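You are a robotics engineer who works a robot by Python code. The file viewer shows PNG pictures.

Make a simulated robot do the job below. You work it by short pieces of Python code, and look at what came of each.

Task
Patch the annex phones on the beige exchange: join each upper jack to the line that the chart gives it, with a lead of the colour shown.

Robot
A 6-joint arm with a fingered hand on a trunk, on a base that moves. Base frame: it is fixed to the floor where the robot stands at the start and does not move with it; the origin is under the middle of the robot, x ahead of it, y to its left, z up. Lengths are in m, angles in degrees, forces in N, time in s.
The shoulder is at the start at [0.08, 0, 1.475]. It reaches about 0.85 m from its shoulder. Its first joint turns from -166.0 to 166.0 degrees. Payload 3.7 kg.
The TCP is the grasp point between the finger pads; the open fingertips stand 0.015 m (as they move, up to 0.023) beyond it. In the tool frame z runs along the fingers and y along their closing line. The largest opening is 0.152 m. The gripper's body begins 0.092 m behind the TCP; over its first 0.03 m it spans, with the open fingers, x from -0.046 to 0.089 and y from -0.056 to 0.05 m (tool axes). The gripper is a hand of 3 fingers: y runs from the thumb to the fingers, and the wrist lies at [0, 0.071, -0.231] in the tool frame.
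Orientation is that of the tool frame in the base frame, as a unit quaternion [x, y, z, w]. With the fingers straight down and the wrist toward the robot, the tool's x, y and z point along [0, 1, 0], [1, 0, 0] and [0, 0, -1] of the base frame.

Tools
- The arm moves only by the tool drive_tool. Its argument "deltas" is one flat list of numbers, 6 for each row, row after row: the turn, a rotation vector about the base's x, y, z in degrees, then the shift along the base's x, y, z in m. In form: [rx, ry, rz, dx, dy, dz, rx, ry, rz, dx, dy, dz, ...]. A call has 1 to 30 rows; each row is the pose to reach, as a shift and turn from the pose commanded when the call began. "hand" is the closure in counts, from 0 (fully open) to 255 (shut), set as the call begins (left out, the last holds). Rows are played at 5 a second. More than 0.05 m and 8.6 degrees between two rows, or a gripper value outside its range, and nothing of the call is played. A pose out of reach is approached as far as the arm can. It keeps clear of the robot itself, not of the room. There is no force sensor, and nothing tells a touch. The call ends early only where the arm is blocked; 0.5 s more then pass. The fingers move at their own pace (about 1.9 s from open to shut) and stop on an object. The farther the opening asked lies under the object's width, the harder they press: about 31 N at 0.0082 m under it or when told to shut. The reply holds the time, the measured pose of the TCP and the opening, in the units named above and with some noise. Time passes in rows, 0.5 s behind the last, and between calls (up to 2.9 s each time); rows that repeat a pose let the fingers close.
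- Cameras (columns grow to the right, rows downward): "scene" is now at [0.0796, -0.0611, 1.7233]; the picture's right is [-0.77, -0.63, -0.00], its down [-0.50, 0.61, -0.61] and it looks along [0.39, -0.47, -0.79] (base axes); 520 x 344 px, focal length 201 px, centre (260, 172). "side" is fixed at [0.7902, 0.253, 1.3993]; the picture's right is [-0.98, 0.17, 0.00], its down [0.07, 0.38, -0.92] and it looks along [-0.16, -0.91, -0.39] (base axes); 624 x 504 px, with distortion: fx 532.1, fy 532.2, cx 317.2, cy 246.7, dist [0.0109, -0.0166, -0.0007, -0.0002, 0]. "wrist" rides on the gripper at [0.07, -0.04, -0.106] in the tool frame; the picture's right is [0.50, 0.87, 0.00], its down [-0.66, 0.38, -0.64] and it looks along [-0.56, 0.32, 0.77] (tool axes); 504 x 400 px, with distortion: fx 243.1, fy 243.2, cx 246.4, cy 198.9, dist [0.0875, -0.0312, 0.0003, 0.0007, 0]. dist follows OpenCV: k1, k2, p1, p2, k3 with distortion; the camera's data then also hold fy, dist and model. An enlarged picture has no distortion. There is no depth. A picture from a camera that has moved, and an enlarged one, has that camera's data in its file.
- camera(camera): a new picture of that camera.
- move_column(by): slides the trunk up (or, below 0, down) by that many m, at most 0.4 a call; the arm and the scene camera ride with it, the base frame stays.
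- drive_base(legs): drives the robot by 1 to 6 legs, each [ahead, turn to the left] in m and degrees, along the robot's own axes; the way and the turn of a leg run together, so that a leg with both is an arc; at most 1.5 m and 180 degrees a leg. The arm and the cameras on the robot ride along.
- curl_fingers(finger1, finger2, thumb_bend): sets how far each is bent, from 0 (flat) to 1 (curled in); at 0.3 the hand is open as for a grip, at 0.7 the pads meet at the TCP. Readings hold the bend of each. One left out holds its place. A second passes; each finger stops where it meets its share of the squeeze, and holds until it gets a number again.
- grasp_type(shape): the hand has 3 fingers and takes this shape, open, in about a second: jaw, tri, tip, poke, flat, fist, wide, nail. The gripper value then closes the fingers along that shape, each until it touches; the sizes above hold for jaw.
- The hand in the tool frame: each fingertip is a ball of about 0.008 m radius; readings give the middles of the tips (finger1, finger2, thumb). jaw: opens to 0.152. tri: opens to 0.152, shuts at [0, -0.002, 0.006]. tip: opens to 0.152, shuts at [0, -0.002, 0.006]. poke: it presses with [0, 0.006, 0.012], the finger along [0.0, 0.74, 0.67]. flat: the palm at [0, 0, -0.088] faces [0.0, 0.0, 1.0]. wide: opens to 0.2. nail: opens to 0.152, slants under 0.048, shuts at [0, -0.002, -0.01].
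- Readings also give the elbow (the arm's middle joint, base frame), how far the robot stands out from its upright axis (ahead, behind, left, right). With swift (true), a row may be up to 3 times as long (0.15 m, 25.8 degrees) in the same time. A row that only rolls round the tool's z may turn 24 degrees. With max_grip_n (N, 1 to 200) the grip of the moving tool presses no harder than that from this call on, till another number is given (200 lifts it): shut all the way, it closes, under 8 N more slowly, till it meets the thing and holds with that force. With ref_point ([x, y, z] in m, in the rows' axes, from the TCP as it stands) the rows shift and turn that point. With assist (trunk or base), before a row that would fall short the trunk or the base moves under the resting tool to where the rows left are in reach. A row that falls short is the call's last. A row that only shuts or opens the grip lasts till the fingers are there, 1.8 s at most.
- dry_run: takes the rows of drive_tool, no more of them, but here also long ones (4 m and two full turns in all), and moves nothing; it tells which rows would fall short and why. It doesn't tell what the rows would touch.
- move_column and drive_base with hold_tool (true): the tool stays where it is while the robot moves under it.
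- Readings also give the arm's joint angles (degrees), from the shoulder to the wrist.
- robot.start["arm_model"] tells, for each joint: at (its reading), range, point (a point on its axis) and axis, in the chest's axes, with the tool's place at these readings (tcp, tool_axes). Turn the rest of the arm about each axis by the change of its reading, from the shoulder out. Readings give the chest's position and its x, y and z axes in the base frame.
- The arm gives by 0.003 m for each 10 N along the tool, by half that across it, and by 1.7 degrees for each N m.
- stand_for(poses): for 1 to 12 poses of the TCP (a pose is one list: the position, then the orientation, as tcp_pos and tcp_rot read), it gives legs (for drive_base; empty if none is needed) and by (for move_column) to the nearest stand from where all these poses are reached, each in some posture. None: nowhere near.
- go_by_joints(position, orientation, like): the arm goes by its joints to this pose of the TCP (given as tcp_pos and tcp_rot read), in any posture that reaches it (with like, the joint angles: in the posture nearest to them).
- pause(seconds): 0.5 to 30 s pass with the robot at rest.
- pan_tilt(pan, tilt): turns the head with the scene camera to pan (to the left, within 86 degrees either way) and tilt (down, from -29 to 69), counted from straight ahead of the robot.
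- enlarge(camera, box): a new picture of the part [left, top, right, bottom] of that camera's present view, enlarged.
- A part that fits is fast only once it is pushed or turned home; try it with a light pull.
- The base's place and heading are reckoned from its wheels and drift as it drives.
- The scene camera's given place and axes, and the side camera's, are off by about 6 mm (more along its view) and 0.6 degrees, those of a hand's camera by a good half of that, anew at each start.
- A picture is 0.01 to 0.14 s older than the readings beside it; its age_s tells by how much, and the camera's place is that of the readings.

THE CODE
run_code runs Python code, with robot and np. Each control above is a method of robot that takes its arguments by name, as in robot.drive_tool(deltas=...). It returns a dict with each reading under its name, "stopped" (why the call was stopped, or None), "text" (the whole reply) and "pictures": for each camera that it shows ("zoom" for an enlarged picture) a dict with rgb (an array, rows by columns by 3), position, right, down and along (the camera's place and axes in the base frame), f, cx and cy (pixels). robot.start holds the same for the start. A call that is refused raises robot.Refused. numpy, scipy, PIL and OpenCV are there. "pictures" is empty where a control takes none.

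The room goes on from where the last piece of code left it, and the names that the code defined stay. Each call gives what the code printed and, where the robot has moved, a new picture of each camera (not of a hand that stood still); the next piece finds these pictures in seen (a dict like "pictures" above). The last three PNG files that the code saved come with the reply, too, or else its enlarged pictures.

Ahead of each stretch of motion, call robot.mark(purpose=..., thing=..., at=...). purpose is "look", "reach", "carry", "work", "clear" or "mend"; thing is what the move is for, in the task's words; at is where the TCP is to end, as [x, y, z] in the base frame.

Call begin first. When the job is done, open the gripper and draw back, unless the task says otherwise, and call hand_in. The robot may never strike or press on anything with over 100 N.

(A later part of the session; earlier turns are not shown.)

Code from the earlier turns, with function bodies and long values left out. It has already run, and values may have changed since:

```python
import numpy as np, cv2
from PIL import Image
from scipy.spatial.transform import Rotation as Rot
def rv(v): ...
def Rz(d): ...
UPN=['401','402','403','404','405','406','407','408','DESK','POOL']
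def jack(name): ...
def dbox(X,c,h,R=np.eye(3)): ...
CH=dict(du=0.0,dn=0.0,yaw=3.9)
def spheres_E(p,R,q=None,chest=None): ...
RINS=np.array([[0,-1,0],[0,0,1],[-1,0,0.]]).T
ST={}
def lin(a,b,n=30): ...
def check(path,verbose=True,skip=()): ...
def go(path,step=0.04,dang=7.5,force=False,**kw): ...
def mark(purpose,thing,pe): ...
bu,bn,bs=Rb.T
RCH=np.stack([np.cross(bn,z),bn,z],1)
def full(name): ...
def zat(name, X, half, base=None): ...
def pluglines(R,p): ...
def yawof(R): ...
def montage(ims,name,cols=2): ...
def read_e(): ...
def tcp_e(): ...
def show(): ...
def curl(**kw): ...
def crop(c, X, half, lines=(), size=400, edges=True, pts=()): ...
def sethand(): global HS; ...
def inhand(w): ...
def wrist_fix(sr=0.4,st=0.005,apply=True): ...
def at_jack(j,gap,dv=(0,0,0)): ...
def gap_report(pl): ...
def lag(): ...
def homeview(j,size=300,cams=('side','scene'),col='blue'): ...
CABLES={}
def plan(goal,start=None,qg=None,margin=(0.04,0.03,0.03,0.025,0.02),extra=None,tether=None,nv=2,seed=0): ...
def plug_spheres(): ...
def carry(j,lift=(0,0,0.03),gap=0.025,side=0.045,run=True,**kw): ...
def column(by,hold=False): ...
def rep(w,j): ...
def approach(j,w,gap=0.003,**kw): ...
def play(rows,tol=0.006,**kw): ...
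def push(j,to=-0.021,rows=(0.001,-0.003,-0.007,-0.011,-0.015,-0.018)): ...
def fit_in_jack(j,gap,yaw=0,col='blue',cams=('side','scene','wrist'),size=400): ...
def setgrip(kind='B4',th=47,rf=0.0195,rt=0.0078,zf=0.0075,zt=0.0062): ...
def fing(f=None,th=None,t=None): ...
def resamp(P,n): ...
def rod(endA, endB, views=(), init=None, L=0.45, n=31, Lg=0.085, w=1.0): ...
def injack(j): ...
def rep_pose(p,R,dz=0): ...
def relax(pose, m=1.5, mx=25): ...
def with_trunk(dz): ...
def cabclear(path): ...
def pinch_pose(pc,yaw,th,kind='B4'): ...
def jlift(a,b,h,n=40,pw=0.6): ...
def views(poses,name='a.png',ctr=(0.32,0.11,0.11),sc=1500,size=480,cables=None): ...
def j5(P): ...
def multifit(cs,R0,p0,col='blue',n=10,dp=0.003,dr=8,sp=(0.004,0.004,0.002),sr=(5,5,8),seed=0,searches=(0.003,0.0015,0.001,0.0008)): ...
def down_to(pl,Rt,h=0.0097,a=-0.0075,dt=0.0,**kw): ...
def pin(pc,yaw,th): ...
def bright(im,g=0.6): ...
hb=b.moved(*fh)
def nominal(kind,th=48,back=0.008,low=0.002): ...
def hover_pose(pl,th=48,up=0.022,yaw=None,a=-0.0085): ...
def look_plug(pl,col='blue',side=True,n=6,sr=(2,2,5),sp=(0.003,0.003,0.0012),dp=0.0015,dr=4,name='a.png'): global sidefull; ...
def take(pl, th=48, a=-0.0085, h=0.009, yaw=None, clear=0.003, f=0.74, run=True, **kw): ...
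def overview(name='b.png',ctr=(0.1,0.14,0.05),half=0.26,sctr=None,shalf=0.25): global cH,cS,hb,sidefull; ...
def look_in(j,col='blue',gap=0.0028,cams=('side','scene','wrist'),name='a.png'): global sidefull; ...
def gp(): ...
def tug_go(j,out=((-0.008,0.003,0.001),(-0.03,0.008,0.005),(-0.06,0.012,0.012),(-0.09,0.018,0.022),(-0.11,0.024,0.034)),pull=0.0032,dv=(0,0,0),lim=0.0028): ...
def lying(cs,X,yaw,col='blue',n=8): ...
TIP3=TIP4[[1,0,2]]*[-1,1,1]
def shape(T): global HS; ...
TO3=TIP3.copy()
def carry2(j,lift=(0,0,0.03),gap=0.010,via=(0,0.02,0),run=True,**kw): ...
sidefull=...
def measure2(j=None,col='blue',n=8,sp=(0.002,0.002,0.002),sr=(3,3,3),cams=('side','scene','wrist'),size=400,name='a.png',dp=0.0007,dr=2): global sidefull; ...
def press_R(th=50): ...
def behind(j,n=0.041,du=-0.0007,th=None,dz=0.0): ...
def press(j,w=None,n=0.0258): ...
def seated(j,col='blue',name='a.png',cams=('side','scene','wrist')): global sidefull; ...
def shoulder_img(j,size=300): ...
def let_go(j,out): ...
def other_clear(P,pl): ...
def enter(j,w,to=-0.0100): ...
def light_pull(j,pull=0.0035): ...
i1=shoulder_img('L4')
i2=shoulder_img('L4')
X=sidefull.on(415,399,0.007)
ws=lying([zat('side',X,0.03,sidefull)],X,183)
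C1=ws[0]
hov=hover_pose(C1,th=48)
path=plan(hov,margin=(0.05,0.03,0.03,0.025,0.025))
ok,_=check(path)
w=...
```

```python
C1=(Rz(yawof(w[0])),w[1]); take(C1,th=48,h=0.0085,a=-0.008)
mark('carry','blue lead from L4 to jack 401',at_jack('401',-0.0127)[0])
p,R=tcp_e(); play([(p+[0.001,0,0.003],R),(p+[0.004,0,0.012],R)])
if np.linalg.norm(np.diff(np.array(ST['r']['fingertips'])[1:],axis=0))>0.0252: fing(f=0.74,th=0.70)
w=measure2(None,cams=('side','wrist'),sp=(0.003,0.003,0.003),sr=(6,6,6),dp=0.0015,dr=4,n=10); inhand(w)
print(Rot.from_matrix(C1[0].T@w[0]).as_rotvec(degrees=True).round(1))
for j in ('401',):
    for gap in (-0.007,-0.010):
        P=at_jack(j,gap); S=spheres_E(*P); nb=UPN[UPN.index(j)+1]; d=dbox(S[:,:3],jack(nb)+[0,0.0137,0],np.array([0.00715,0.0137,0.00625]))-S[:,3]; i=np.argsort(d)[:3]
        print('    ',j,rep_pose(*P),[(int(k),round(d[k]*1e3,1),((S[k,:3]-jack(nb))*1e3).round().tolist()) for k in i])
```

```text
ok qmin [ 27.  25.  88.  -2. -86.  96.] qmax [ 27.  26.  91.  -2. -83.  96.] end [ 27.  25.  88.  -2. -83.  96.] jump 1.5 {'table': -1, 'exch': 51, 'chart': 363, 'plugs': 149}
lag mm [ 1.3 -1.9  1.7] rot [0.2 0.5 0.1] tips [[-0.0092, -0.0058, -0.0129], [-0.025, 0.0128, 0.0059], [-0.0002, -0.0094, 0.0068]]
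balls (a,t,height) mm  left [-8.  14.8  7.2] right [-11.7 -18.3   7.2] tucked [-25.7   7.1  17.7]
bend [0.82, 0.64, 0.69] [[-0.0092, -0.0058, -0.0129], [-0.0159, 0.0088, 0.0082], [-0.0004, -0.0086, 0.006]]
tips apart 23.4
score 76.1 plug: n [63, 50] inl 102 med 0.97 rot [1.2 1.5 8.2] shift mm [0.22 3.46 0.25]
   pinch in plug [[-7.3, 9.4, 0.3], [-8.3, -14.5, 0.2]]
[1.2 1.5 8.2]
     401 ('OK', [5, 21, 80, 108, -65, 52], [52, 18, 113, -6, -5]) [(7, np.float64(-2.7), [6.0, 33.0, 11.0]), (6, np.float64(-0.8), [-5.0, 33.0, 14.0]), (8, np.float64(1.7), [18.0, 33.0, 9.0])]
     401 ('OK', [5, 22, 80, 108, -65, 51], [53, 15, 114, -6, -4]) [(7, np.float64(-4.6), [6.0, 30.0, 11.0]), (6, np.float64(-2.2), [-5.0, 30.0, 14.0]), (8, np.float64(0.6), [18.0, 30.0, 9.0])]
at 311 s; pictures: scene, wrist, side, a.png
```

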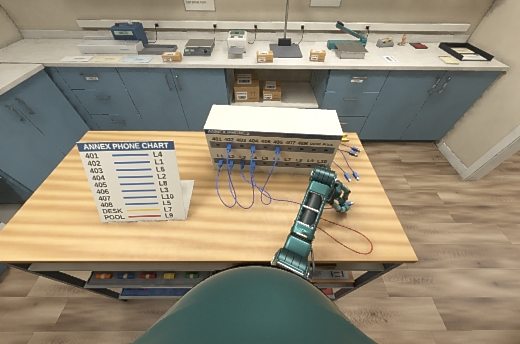

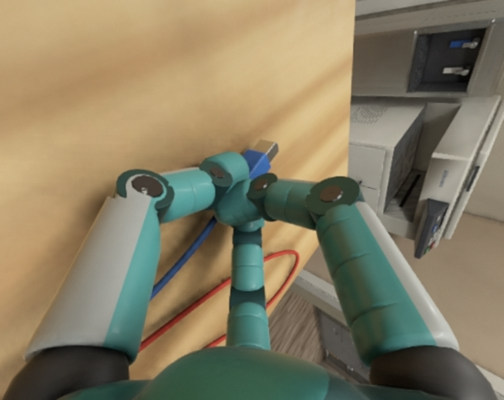

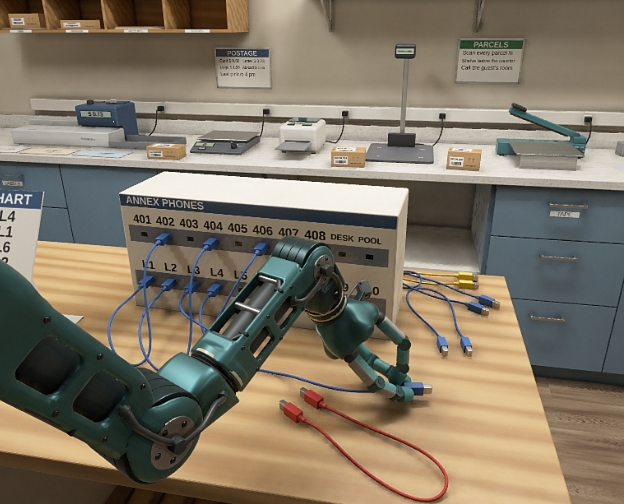

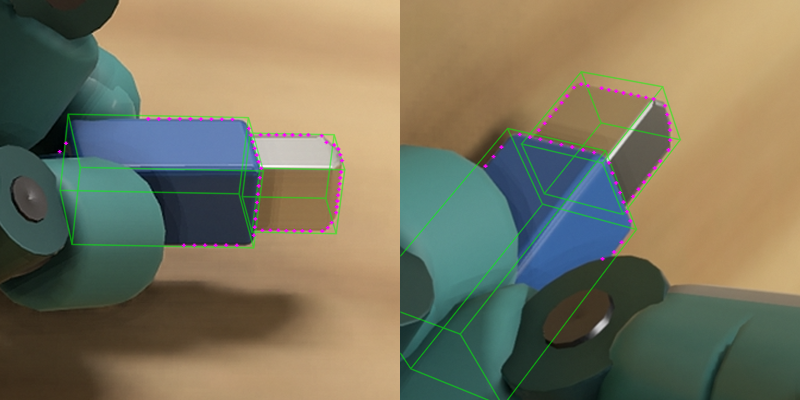

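```python
CABLES['A']=resamp(np.array([[0.408,0.035,0.152],[0.408,0.068,0.138],[0.404,0.095,0.10],[0.39,0.125,0.05],[0.378,0.16,0.01],[0.395,0.19,0.005],[0.43,0.17,0.02],[0.452,0.11,0.045],[0.454,0.035,0.0625]]),50)
CABLES['B']=resamp(np.array([[0.317,0.035,0.152],[0.318,0.07,0.14],[0.318,0.11,0.095],[0.315,0.15,0.04],[0.325,0.19,0.005],[0.36,0.19,0.005],[0.395,0.13,0.03],[0.408,0.035,0.0625]]),50)
v=at_jack('401',0.035,(0.0,0,0.04)); pre=at_jack('401',0.012,(0,0,0.002))
p,R=tcp_e(); up=(p+[0.025,0,0.03],R)
path=lin((p,R),up,8)+plan(v,start=up,extra=plug_spheres(),nv=3,margin=(0.04,0.03,0.03,0.03,0.025))+lin(v,pre,12); ok,best=check(path)
print(np.array([p for p,R in path])[::8].round(3)); views([v,pre,at_jack('401',-0.007)],ctr=(0.38,0.12,0.14),sc=1300,size=420)
```

```text
plan len 0.52 clear(table,exch,chart,plugs,cables) [ 42.  30. 100.  29.  27.] mid [ 68.  30. 145.  29.  30.] tcp lo [-0.02  0.06  0.06] hi [0.44 0.15 0.21]
ok qmin [  5.  15.  86.  -4. -92.  54.] qmax [ 26.  26. 126. 107. -62.  98.] end [  5.  18.  86. 107. -64.  54.] jump 2.0 {'table': 15, 'exch': 37, 'chart': 100, 'plugs': 7}
[[-0.039  0.146  0.032]
 [-0.009  0.139  0.062]
 [ 0.058  0.089  0.098]
 [ 0.125  0.067  0.146]
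 [ 0.185  0.065  0.185]
 [ 0.243  0.068  0.204]
 [ 0.3    0.068  0.206]
 [ 0.351  0.067  0.204]
 [ 0.391  0.067  0.202]
 [ 0.427  0.068  0.198]
 [ 0.445  0.063  0.184]
 [ 0.445  0.047  0.158]]
at 311 s; pictures: a.png
```

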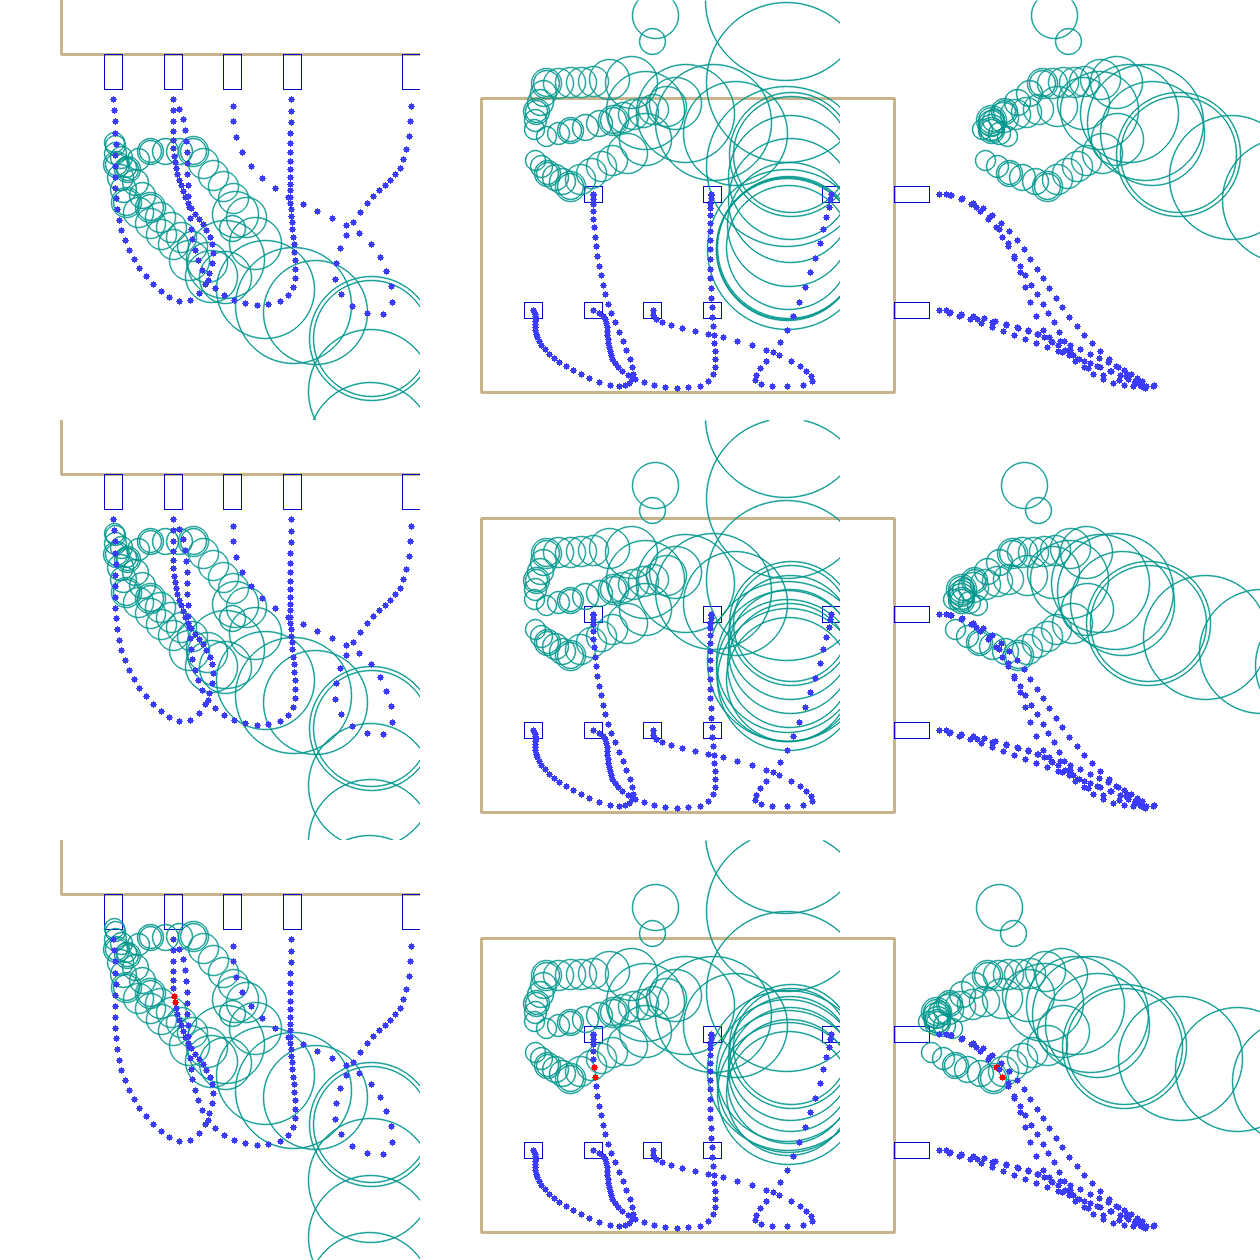

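```python
pre=at_jack('401',0.016,(0,0,0.004))
path=path[:-12]+lin(v,pre,12); go(path,step=0.035); show(); wrist_fix(); overview(ctr=(0.33,0.14,0.05),half=0.2,shalf=0.2)
w=measure2('401',sp=(0.003,0.003,0.003),sr=(6,6,6),dp=0.0015,dr=4,n=10)
```

```text
ok qmin [  5.  15.  87.  -4. -92.  55.] qmax [ 26.  26. 126. 106. -62.  98.] end [  5.  17.  87. 106. -64.  55.] jump 2.0 {'table': 15, 'exch': 41, 'chart': 100, 'plugs': 12}
t 315.7 cmd [0.4448 0.0512 0.1602] read-cmd mm [ 0.7 -1.4  1.9] 0.6 q [  4.4  17.3  87.5 106.4 -64.   54.3] bend [0.82, 0.64, 0.69] tips [[-0.0092, -0.0058, -0.0129], [-0.0159, 0.0093, 0.0095], [-0.0001, -0.0083, 0.005]]
face: n 7 inl 7 med 0.32 rot [-0.72 -0.02  0.12] shift mm [-0.81 -1.75  1.29]
face: n 64 inl 64 med 0.53 rot [ 0.02 -0.    0.  ] shift mm [0.43 0.34 0.17]
face: n 64 inl 64 med 0.52 rot [ 0.02 -0.    0.  ] shift mm [0.43 0.35 0.17]
score 72.0 plug: n [36, 48] inl 81 med 0.4 rot [ 1.4 -0.1  0.8] shift mm [ 3.03 -3.78 -3.4 ]
   tip-jack [ 2.76 10.19  3.  ] angles [1.4 0.  1.5]
   pinch in plug [[-10.7, 13.5, 4.4], [-11.4, -10.5, 3.9]]
at 316 s; pictures: scene, wrist, side, b.png, a.png
```

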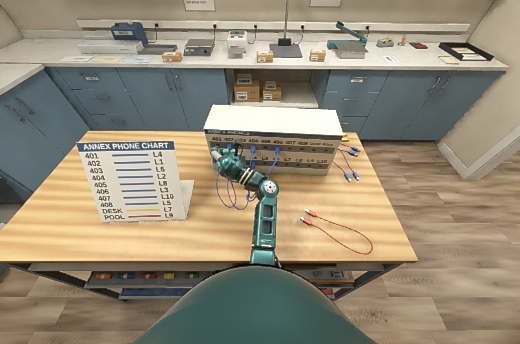

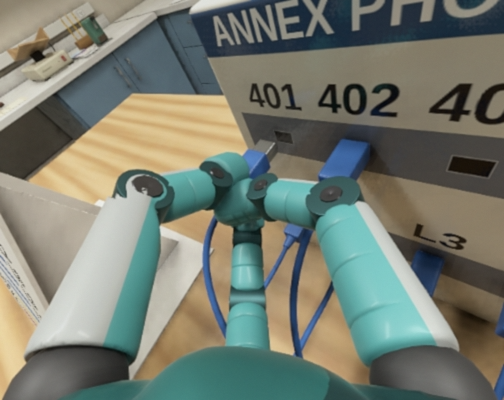

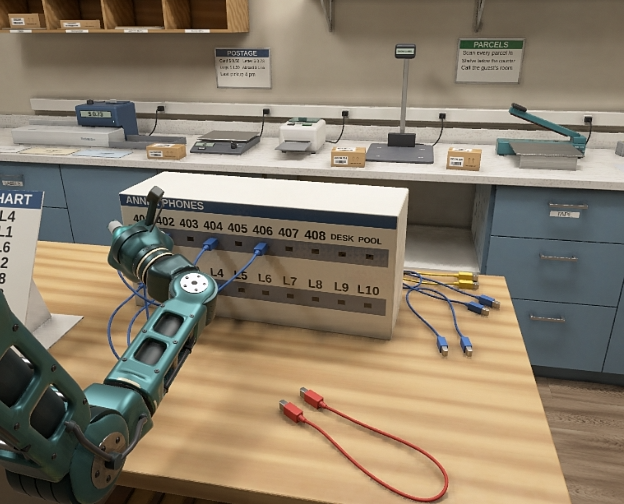

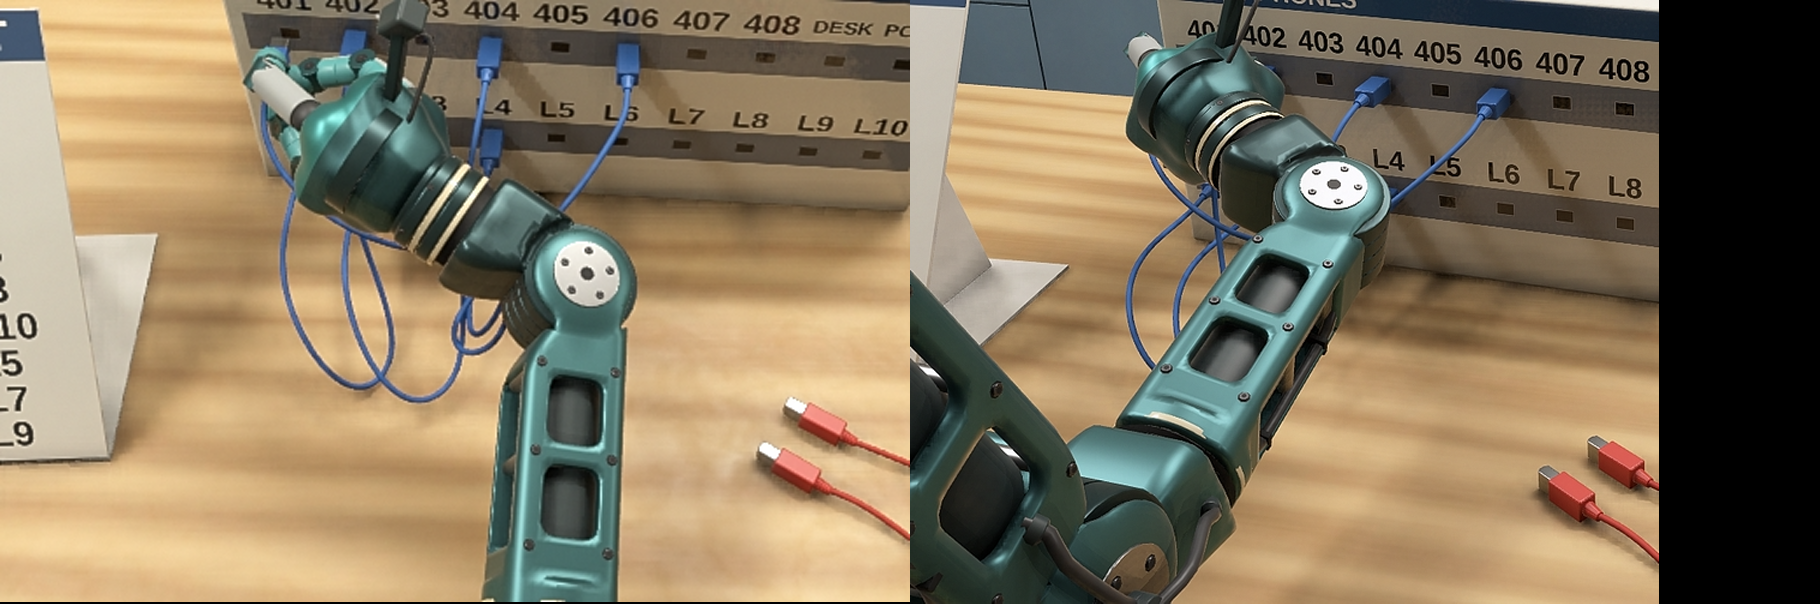

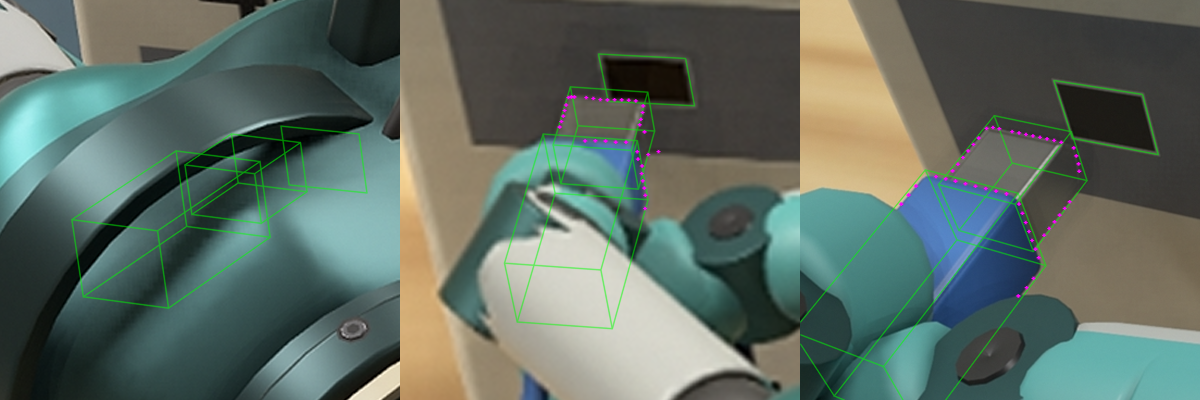

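```python
inhand(w)
def nb_clear(j,gap):
    P=at_jack(j,gap); S=spheres_E(*P); nb=UPN[UPN.index(j)+1]; d=dbox(S[:,:3],jack(nb)+[0,0.0137,0],np.array([0.00715,0.0137,0.00625]))-S[:,3]; i=np.argsort(d)[:2]
    print('    ',j,gap,rep_pose(*P),[(int(k),round(float(d[k]*1e3),1),((S[k,:3]-jack(nb))*1e3).round().tolist()) for k in i])
for g_ in (-0.007,-0.0095): nb_clear('401',g_)
go(lin(tcp_e(),at_jack('401',0.003)),step=0.012,dang=3); lag(); wrist_fix(); w=measure2('401',cams=('scene','wrist'),sp=(0.0012,0.0012,0.0012),sr=(2,2,2),dp=0.0004,dr=1,n=4)
X=jack('402')+[0,0.012,0]; Image.fromarray(bright(crop(zat('wrist',X,0.03),X,0.026,pluglines(*injack('402'))[:12],size=500,edges=False),0.7)).save('b.png')
```

```text
401 -0.007 ('OK', [5, 21, 83, 105, -65, 55], [55, 21, 114, -1, -1]) [(7, 2.8, [3.0, 36.0, 17.0]), (8, 3.0, [14.0, 36.0, 14.0])]
     401 -0.0095 ('OK', [5, 21, 83, 105, -65, 55], [56, 19, 115, -1, -3]) [(7, 1.4, [3.0, 33.0, 17.0]), (8, 1.6, [14.0, 34.0, 14.0])]
ok qmin [  5.  18.  86. 105. -65.  54.] qmax [  5.  19.  87. 107. -65.  56.] end [  5.  19.  86. 105. -65.  56.] jump 0.8 {'table': 47, 'exch': 31, 'chart': 107, 'plugs': 3}
lag mm [2.  1.2 0.3] rot [ 0.7  0.2 -0.4] tips [[-0.0092, -0.0058, -0.0129], [-0.0159, 0.0093, 0.0095], [-0.0001, -0.0083, 0.005]]
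face: n 8 inl 8 med 0.25 rot [ 0.72  0.17 -0.2 ] shift mm [ 1.32 -0.76  2.14]
face: n 60 inl 60 med 0.52 rot [0.01 0.   0.  ] shift mm [ 1.15  1.05 -0.28]
score 73.7 plug: n [35, 48] inl 83 med 0.42 rot [-0.1 -1.2 -0. ] shift mm [-0.58  0.36 -0.16]
   tip-jack [0.64 3.25 0.81] angles [ 0.1 -0.4 -0.9]
   pinch in plug [[-10.6, 13.4, 4.3], [-11.4, -10.6, 4.0]]
at 316 s; pictures: scene, wrist, side, a.png, b.png
```

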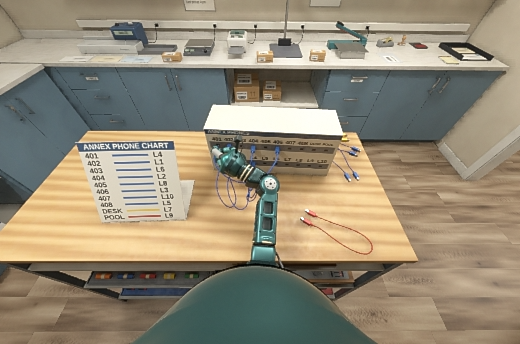

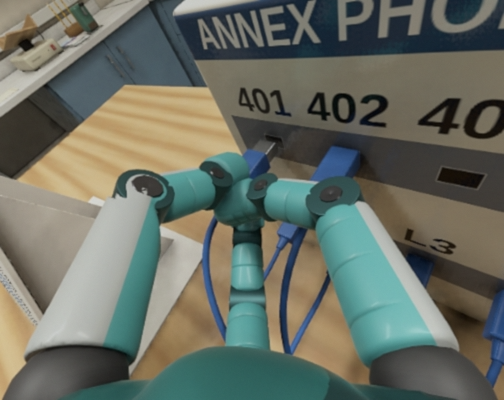

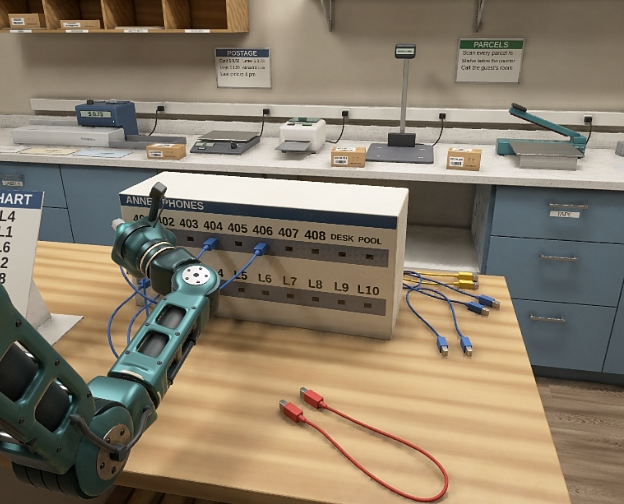

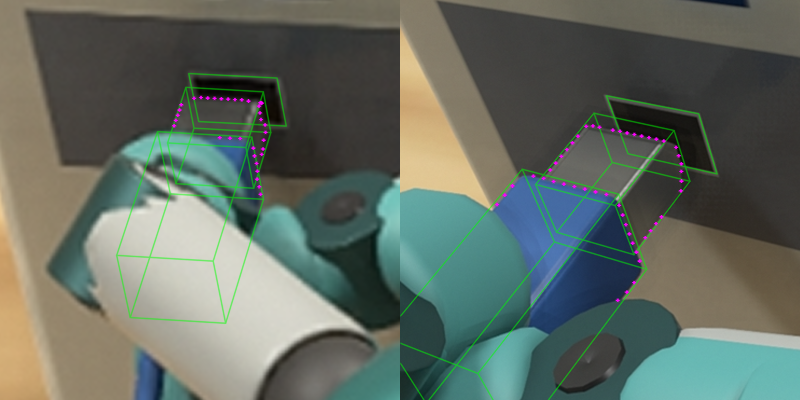

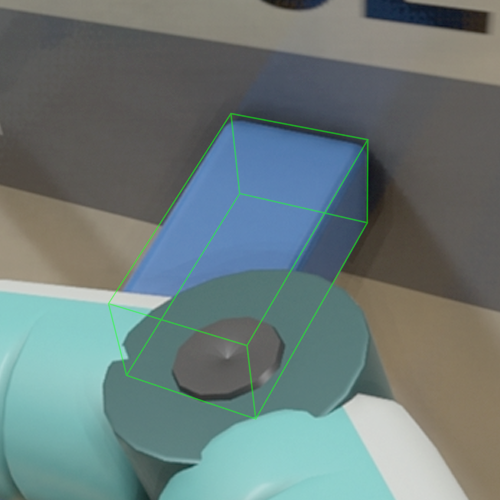

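```python
def behind(j,n=0.041,du=-0.0003,th=None,dz=0.0,roll=0):
    p,R=tcp_e(); l=read_e()[0][1]-p[1]
    if l>0.0025: p=p+[0,l-0.001,0]; play([(p,R)])
    fing(f=0.61,th=0.67); R1=rv([0,np.radians(roll),0])@(R if th is None else press_R(th))
    a=p+R@gp(); b=jack(j)+[du,n,dz]; v=Rot.from_matrix(R1@R.T).as_rotvec(); print('back mm',((b-a)*1e3).round(1),'turn',np.degrees(v).round(1)); rows=[]
    for s in ((0.55,1) if np.degrees(np.linalg.norm(v))<5 else (0.35,0.75,1)):
        Rs=rv(v*s*s)@R; rows.append((a+(b-a)*np.array([s*s,s,s*s])-Rs@gp(),Rs))
    play(rows); lag()
d=enter('401',w)
if d<0.005:
    behind('401',roll=4); wrist_fix(); w=look_in('401',gap=0.0055,cams=('scene','wrist')); print('pinch-jack',((tcp_e()[0]+tcp_e()[1]@gp()-jack('401'))*1e3).round(1))
```

```text
lag mm [ 1.3  4.7 -1.7] rot [-0.  -0.3  0.3] tips [[-0.0092, -0.0058, -0.0129], [-0.0165, 0.0089, 0.0071], [-0.0003, -0.0103, 0.0081]]
held back mm 4.2
back mm [ 4.5 10.6 -4.8] turn [0. 4. 0.]
lag mm [ 1.8  2.2 -0.9] rot [-0.4  0.  -0.1] tips [[-0.0092, -0.0058, -0.0129], [-0.022, 0.0134, 0.0051], [0.0, -0.0136, 0.0066]]
face: n 7 inl 7 med 0.21 rot [-0.44 -0.04  0.05] shift mm [ 0.57  1.92 -1.27]
face: n 61 inl 61 med 0.59 rot [ 0.01 -0.    0.01] shift mm [ 1.6   1.61 -0.25]
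score 62.0 plug: n [29, 50] inl 75 med 0.57 rot [2.3 2.  6.6] shift mm [-0.83 -0.76  1.74]
   tip-jack [-0.62 -5.52  0.72] angles [-2.3  1.8  4. ]
   rear-jack [-1.9 34.4 -2.1]
pinch-jack [ 0.4 42.2 -0.8]
at 327 s; pictures: scene, wrist, side, a.png
```

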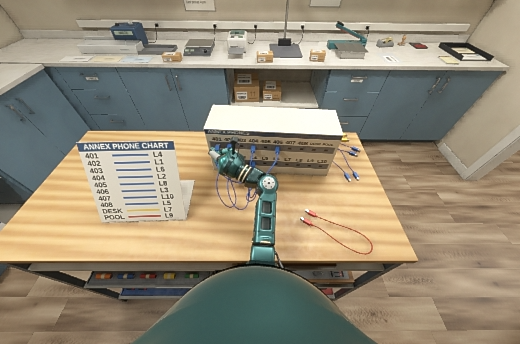

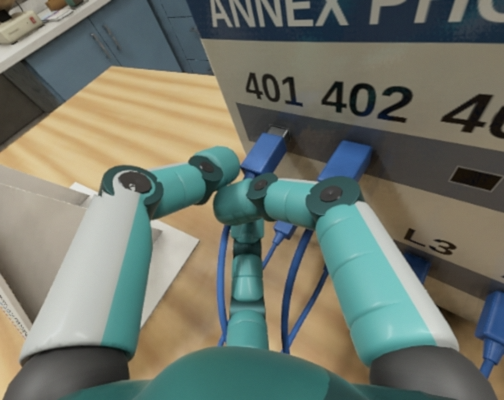

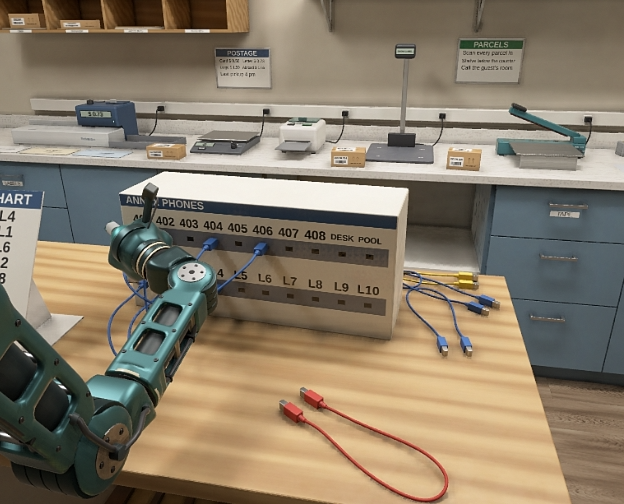

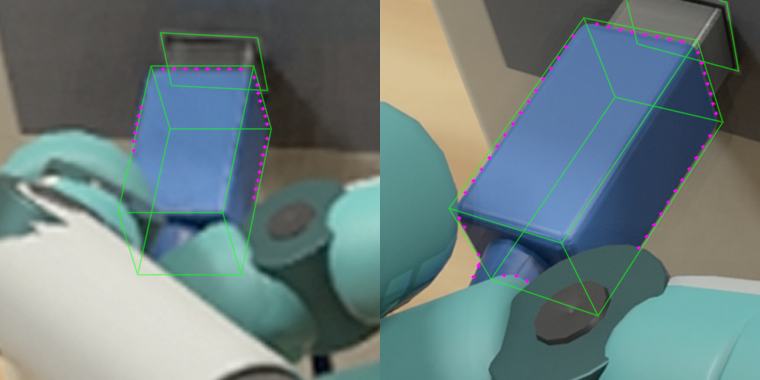

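```python
press('401',(RINS,jack('401')+[-0.0007,0.021,-0.001])); seated('401',cams=('scene','wrist'))
X=jack('402')+[0,0.012,0]; cmd=ST['cmd']; ST['cmd']=read_e(); Image.fromarray(bright(crop(zat('wrist',X,0.03),X,0.026,size=400,edges=False),0.7)).save('b.png'); ST['cmd']=cmd
```

```text
lag mm [ 1.3 -0.1 -0.8] rot [-0.  0. -0.] tips [[-0.0087, -0.005, -0.0124], [-0.0094, 0.0054, 0.0052], [0.0001, -0.0086, 0.0064]]
ok qmin [  4.  19.  84. 100. -66.  56.] qmax [  5.  21.  87. 101. -66.  57.] end [  5.  21.  84. 101. -66.  56.] jump 1.3 {'table': 56, 'exch': 17, 'chart': 106, 'plugs': -3}
lag mm [ 2.4  8.2 -0.9] rot [-0.1  0.1  0.8] tips [[-0.0093, -0.005, -0.0128], [-0.0094, 0.0054, 0.0052], [-0.0004, -0.0096, 0.0063]]
face: n 61 inl 59 med 0.65 rot [ 0.   -0.    0.01] shift mm [ 1.57  1.73 -0.37]
face: n 6 inl 6 med 0.1 rot [ 0.15 -0.09  0.06] shift mm [-0.33  0.34  1.59]
plug: n [19, 34] inl 43 med 0.89 rot [-4.   3.7 -0.9] shift mm [0.58 0.69 1.39]
shoulder off the face mm -0.58
at 333 s; pictures: scene, wrist, side, a.png, b.png
```

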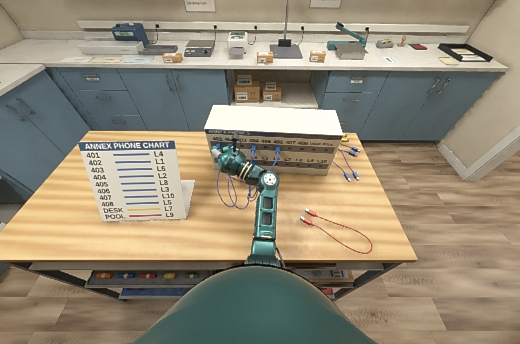

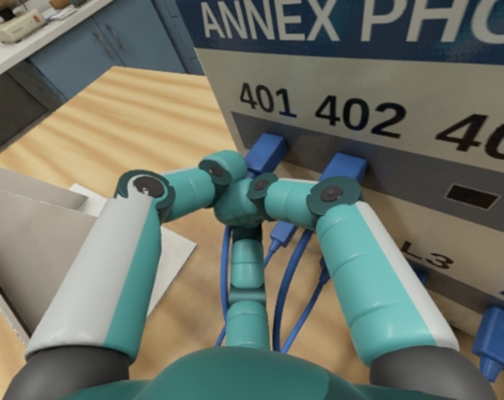

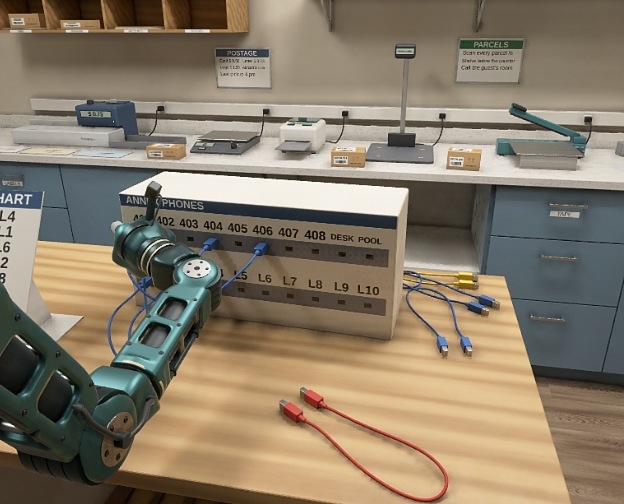

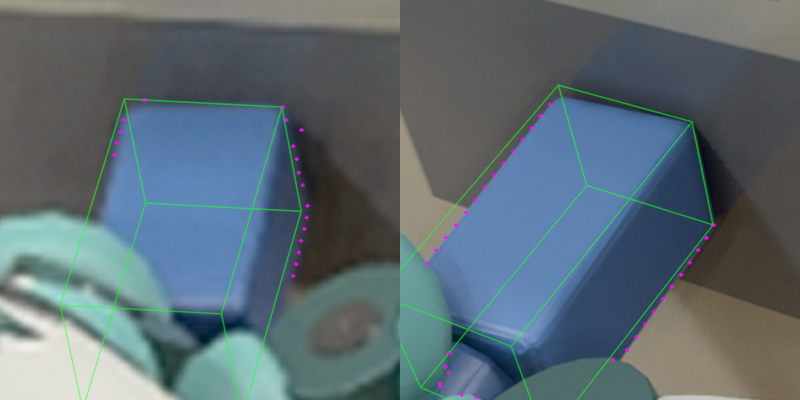

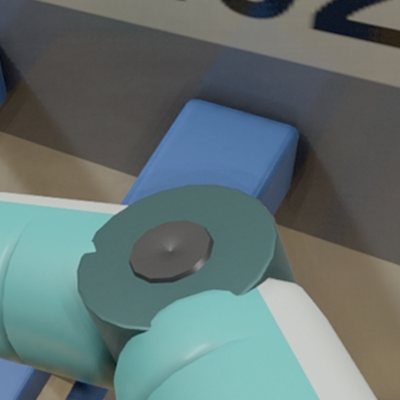

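```python
p,R=tcp_e(); play([(p+[0.0012,0,0],R),(p+[0.0022,0,0],R)],tol=0.014); lag()
seated('401',cams=('scene','wrist'),name='b.png')
p,R=tcp_e(); l=read_e()[0][1]-p[1]; play([(p+[0,0.6*l,0],R),(p+[0,l+0.0033,0],R)],tol=0.012); lag()
let_go('401',((-0.007,0.004,0.001),(-0.016,0.012,0.004),(-0.024,0.026,0.018),(-0.03,0.045,0.045))); show()
wrist_fix(); overview(name='c.png',ctr=(0.4,0.14,0.05),half=0.24,shalf=0.22)
montage(homeview('401',size=400,cams=('scene','wrist'))+homeview('402',size=400,cams=('scene','wrist')),'a.png',cols=4)
```

```text
lag mm [0.8 8.9 0.3] rot [-0.1 -0.   0.7] tips [[-0.0093, -0.005, -0.0128], [-0.0094, 0.0054, 0.0052], [-0.0004, -0.0096, 0.0063]]
face: n 60 inl 60 med 0.55 rot [ 0.01 -0.    0.01] shift mm [ 1.66  1.71 -0.35]
face: n 6 inl 6 med 0.08 rot [ 0.13 -0.04  0.03] shift mm [ 0.29 -0.54  0.48]
plug: n [19, 43] inl 48 med 1.16 rot [-3.   5.7 -5.7] shift mm [3.77 0.84 1.  ]
shoulder off the face mm -3.77
lag mm [ 0.6 -1.4  0.9] rot [-0.1  0.  -0.2] tips [[-0.0087, -0.0046, -0.0121], [-0.0081, 0.0051, 0.0049], [-0.0004, -0.0103, 0.0066]]
t 337.1 cmd [0.4174 0.0829 0.2004] read-cmd mm [-0.  -2.  -2.4] 0.4 q [  8.9  14.8 103.9  96.  -67.7  71.1] bend [0.82, 0.6, 0.66] tips [[-0.0082, -0.005, -0.0135], [-0.0244, 0.0137, 0.0059], [0.0001, -0.0168, 0.005]]
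face: n 24 inl 22 med 0.3 rot [ 0.07  0.07 -0.11] shift mm [ 0.11 -1.69 -1.33]
face: n 57 inl 57 med 0.5 rot [-0.  0.  0.] shift mm [ 1.7   1.68 -0.84]
face: n 57 inl 57 med 0.51 rot [-0.  0.  0.] shift mm [ 1.7   1.68 -0.84]
plug: n [20, 51] inl 63 med 1.19 rot [-3.   2.1  1.7] shift mm [-1.08  0.43  1.46]
shoulder off the face mm 1.08
face: n 57 inl 57 med 0.49 rot [-0.  0.  0.] shift mm [ 1.7   1.68 -0.84]
plug: n [15, 50] inl 60 med 0.65 rot [-2.6 -0.8  2.1] shift mm [-0.78  0.45  0.28]
shoulder off the face mm 0.78
at 337 s; pictures: scene, wrist, side, b.png, c.png, a.png
```

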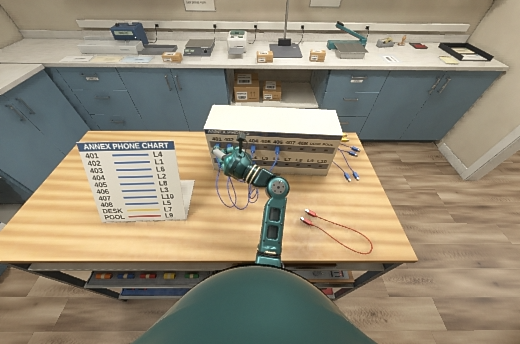

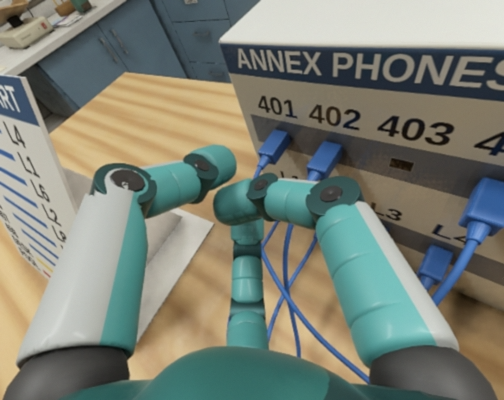

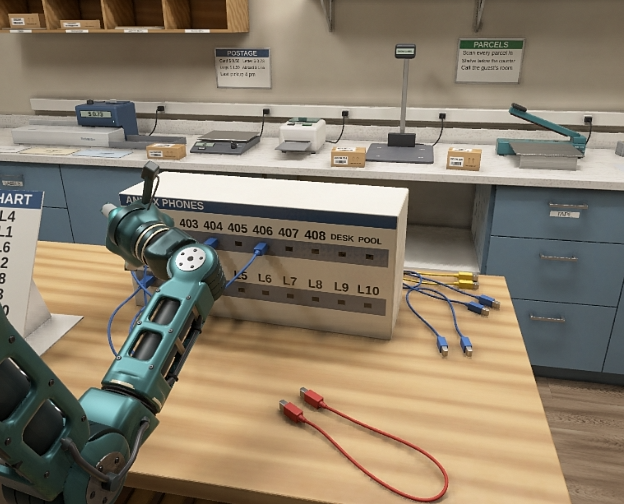

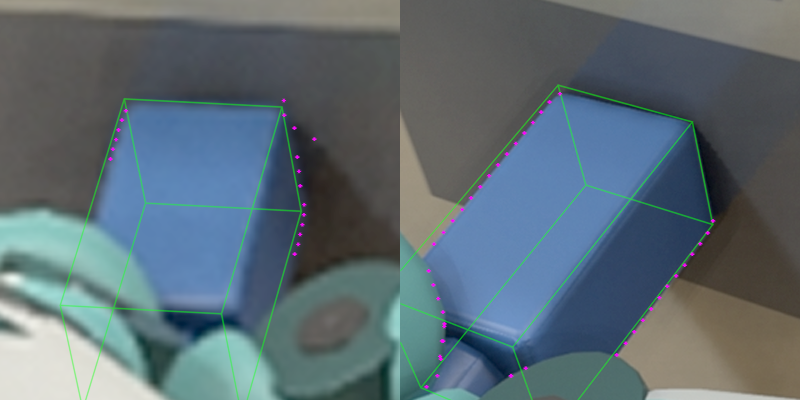

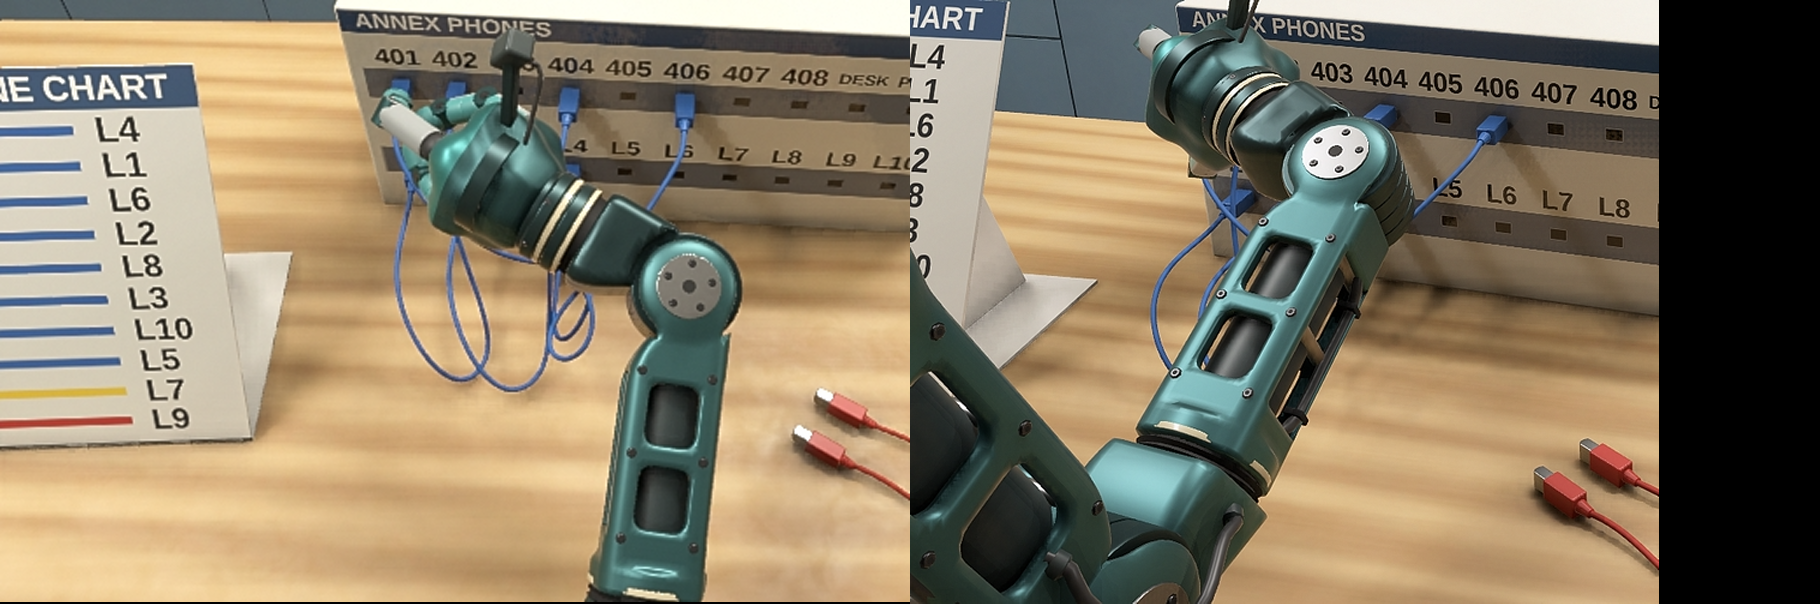

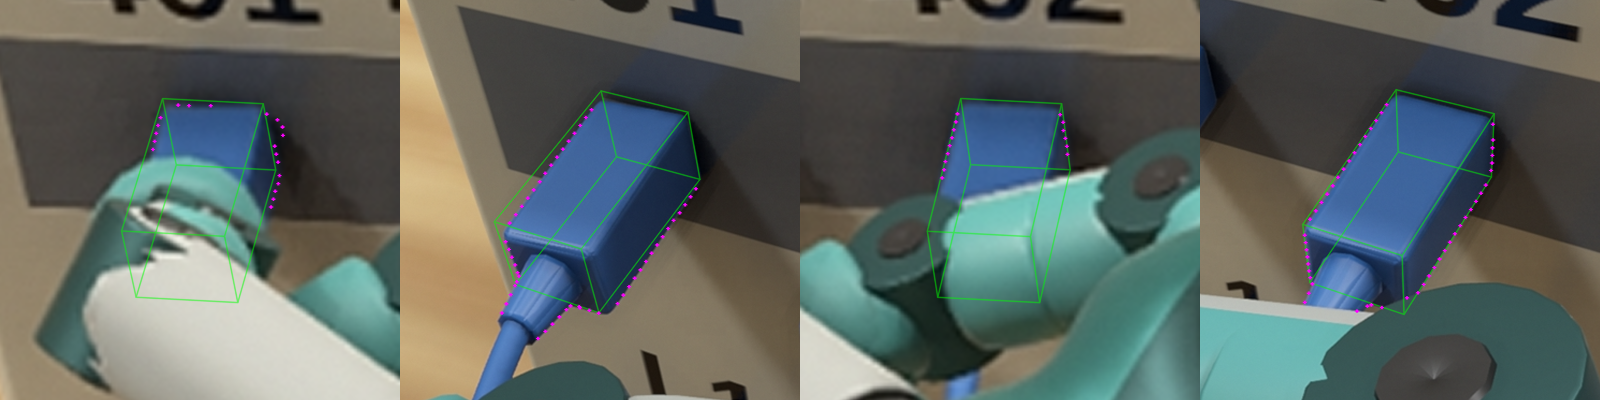

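```python
import glob
import inspect
G_=globals()
show(); print(CH, RCH.round(3), bu, bn, ST.get('head'))
overview('b.png',(0.25,0.14,0.05),0.33)
Image.fromarray(full('scene').rgb).resize((1040,688)).save('c.png')
```

```text
t 337.1 cmd [0.4173 0.0812 0.1989] read-cmd mm [ 0.  -0.1 -0.5] 0.3 q [  8.9  14.8 103.9  96.  -67.7  71.1] bend [0.82, 0.6, 0.66] tips [[-0.0082, -0.005, -0.0135], [-0.0244, 0.0137, 0.0059], [0.0001, -0.0168, 0.005]]
{'du': 0.171, 'dn': 0.012, 'yaw': 3.9} [[-0.29  -0.059  0.955]
 [ 0.455  0.869  0.192]
 [-0.842  0.491 -0.225]] [0.9977 0.068  0.    ] [-0.0593  0.8692  0.4909] (array([[ 1.    ,  0.0045,  0.0089],
       [-0.0044,  1.    , -0.0074],
       [-0.0089,  0.0074,  0.9999]]), array([0.0032, 0.0077, 0.0007]))
face: n 57 inl 57 med 0.51 rot [-0.  0.  0.] shift mm [ 1.7   1.68 -0.84]
at 337 s; pictures: b.png, c.png
```

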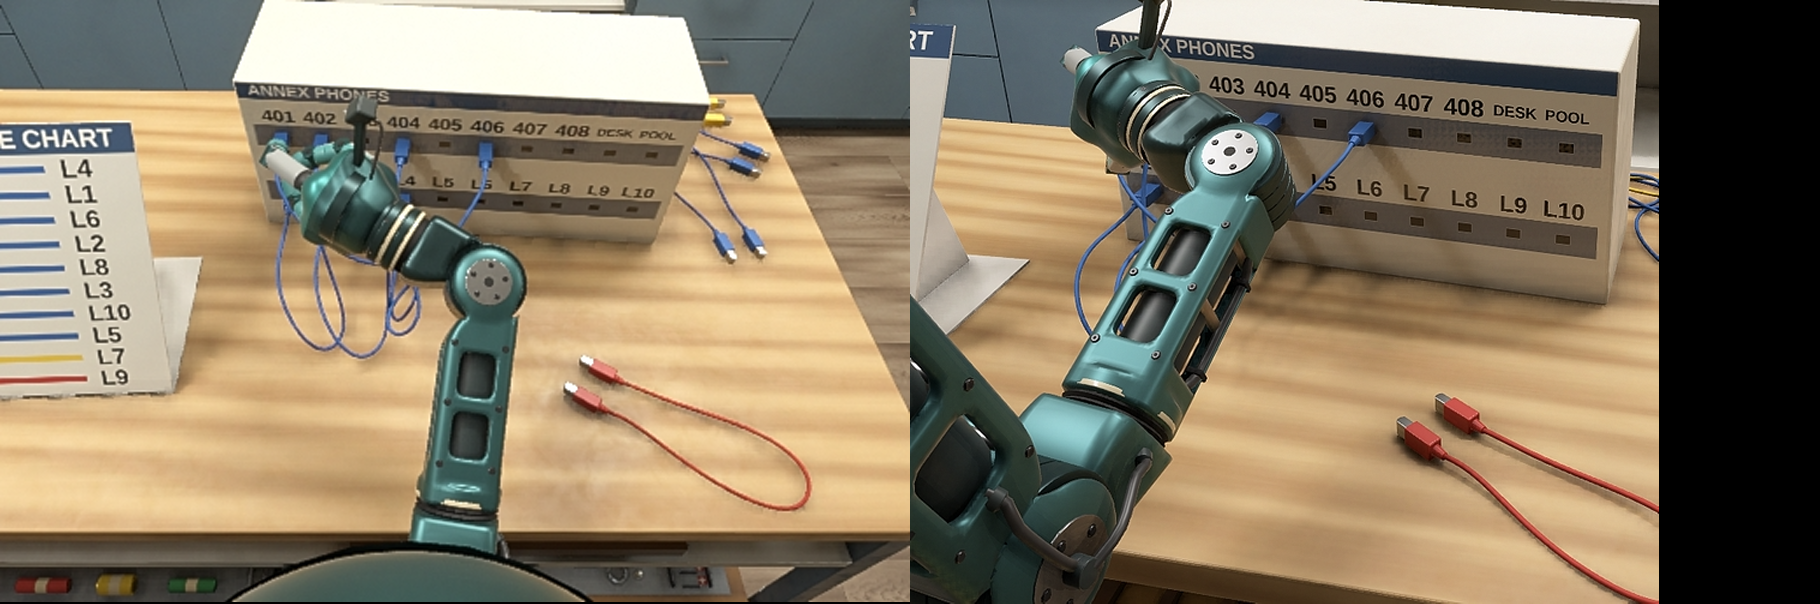

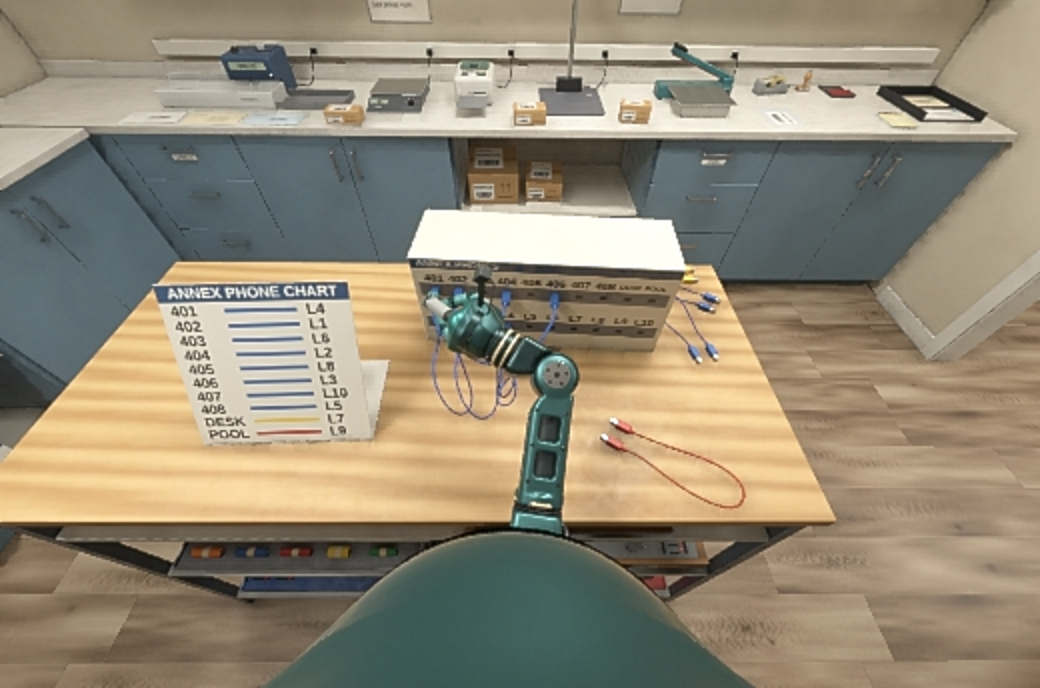

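```python
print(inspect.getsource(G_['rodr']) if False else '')
f=wrist_fix(apply=False)
wb=full('wrist')
ims=[]
for j in ('401','402'):
    X=jack(j)+[0,0.008,0]
    c=zat('wrist',X,0.03).moved(*f); ims.append(bright(crop(c,X,0.022,pluglines(*injack(j))[:12],size=450,edges=False),0.7))
    c=zat('scene',X,0.03,hb).moved(hb.R,hb.t); ims.append(bright(crop(c,X,0.022,pluglines(*injack(j))[:12],size=450,edges=False),0.7))
montage(ims,'a.png',cols=4)
Image.fromarray(wb.rgb).resize((1008,800),Image.BICUBIC).save('c.png')
print(ST['r']['text'])
```

```text
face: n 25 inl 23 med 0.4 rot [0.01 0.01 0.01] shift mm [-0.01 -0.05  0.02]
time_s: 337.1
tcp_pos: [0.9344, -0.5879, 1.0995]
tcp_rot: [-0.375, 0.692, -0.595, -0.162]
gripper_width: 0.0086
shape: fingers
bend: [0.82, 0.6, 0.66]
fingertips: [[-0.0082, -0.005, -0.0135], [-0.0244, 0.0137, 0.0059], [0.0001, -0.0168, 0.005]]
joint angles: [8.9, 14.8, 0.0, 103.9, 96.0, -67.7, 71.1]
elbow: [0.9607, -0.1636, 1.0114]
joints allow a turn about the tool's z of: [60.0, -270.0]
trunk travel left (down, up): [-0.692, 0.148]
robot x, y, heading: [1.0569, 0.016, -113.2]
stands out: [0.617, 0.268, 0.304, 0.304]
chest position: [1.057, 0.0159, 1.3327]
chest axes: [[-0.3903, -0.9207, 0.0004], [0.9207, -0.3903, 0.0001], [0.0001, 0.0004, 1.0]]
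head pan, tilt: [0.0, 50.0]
at 337 s; pictures: a.png, c.png
```

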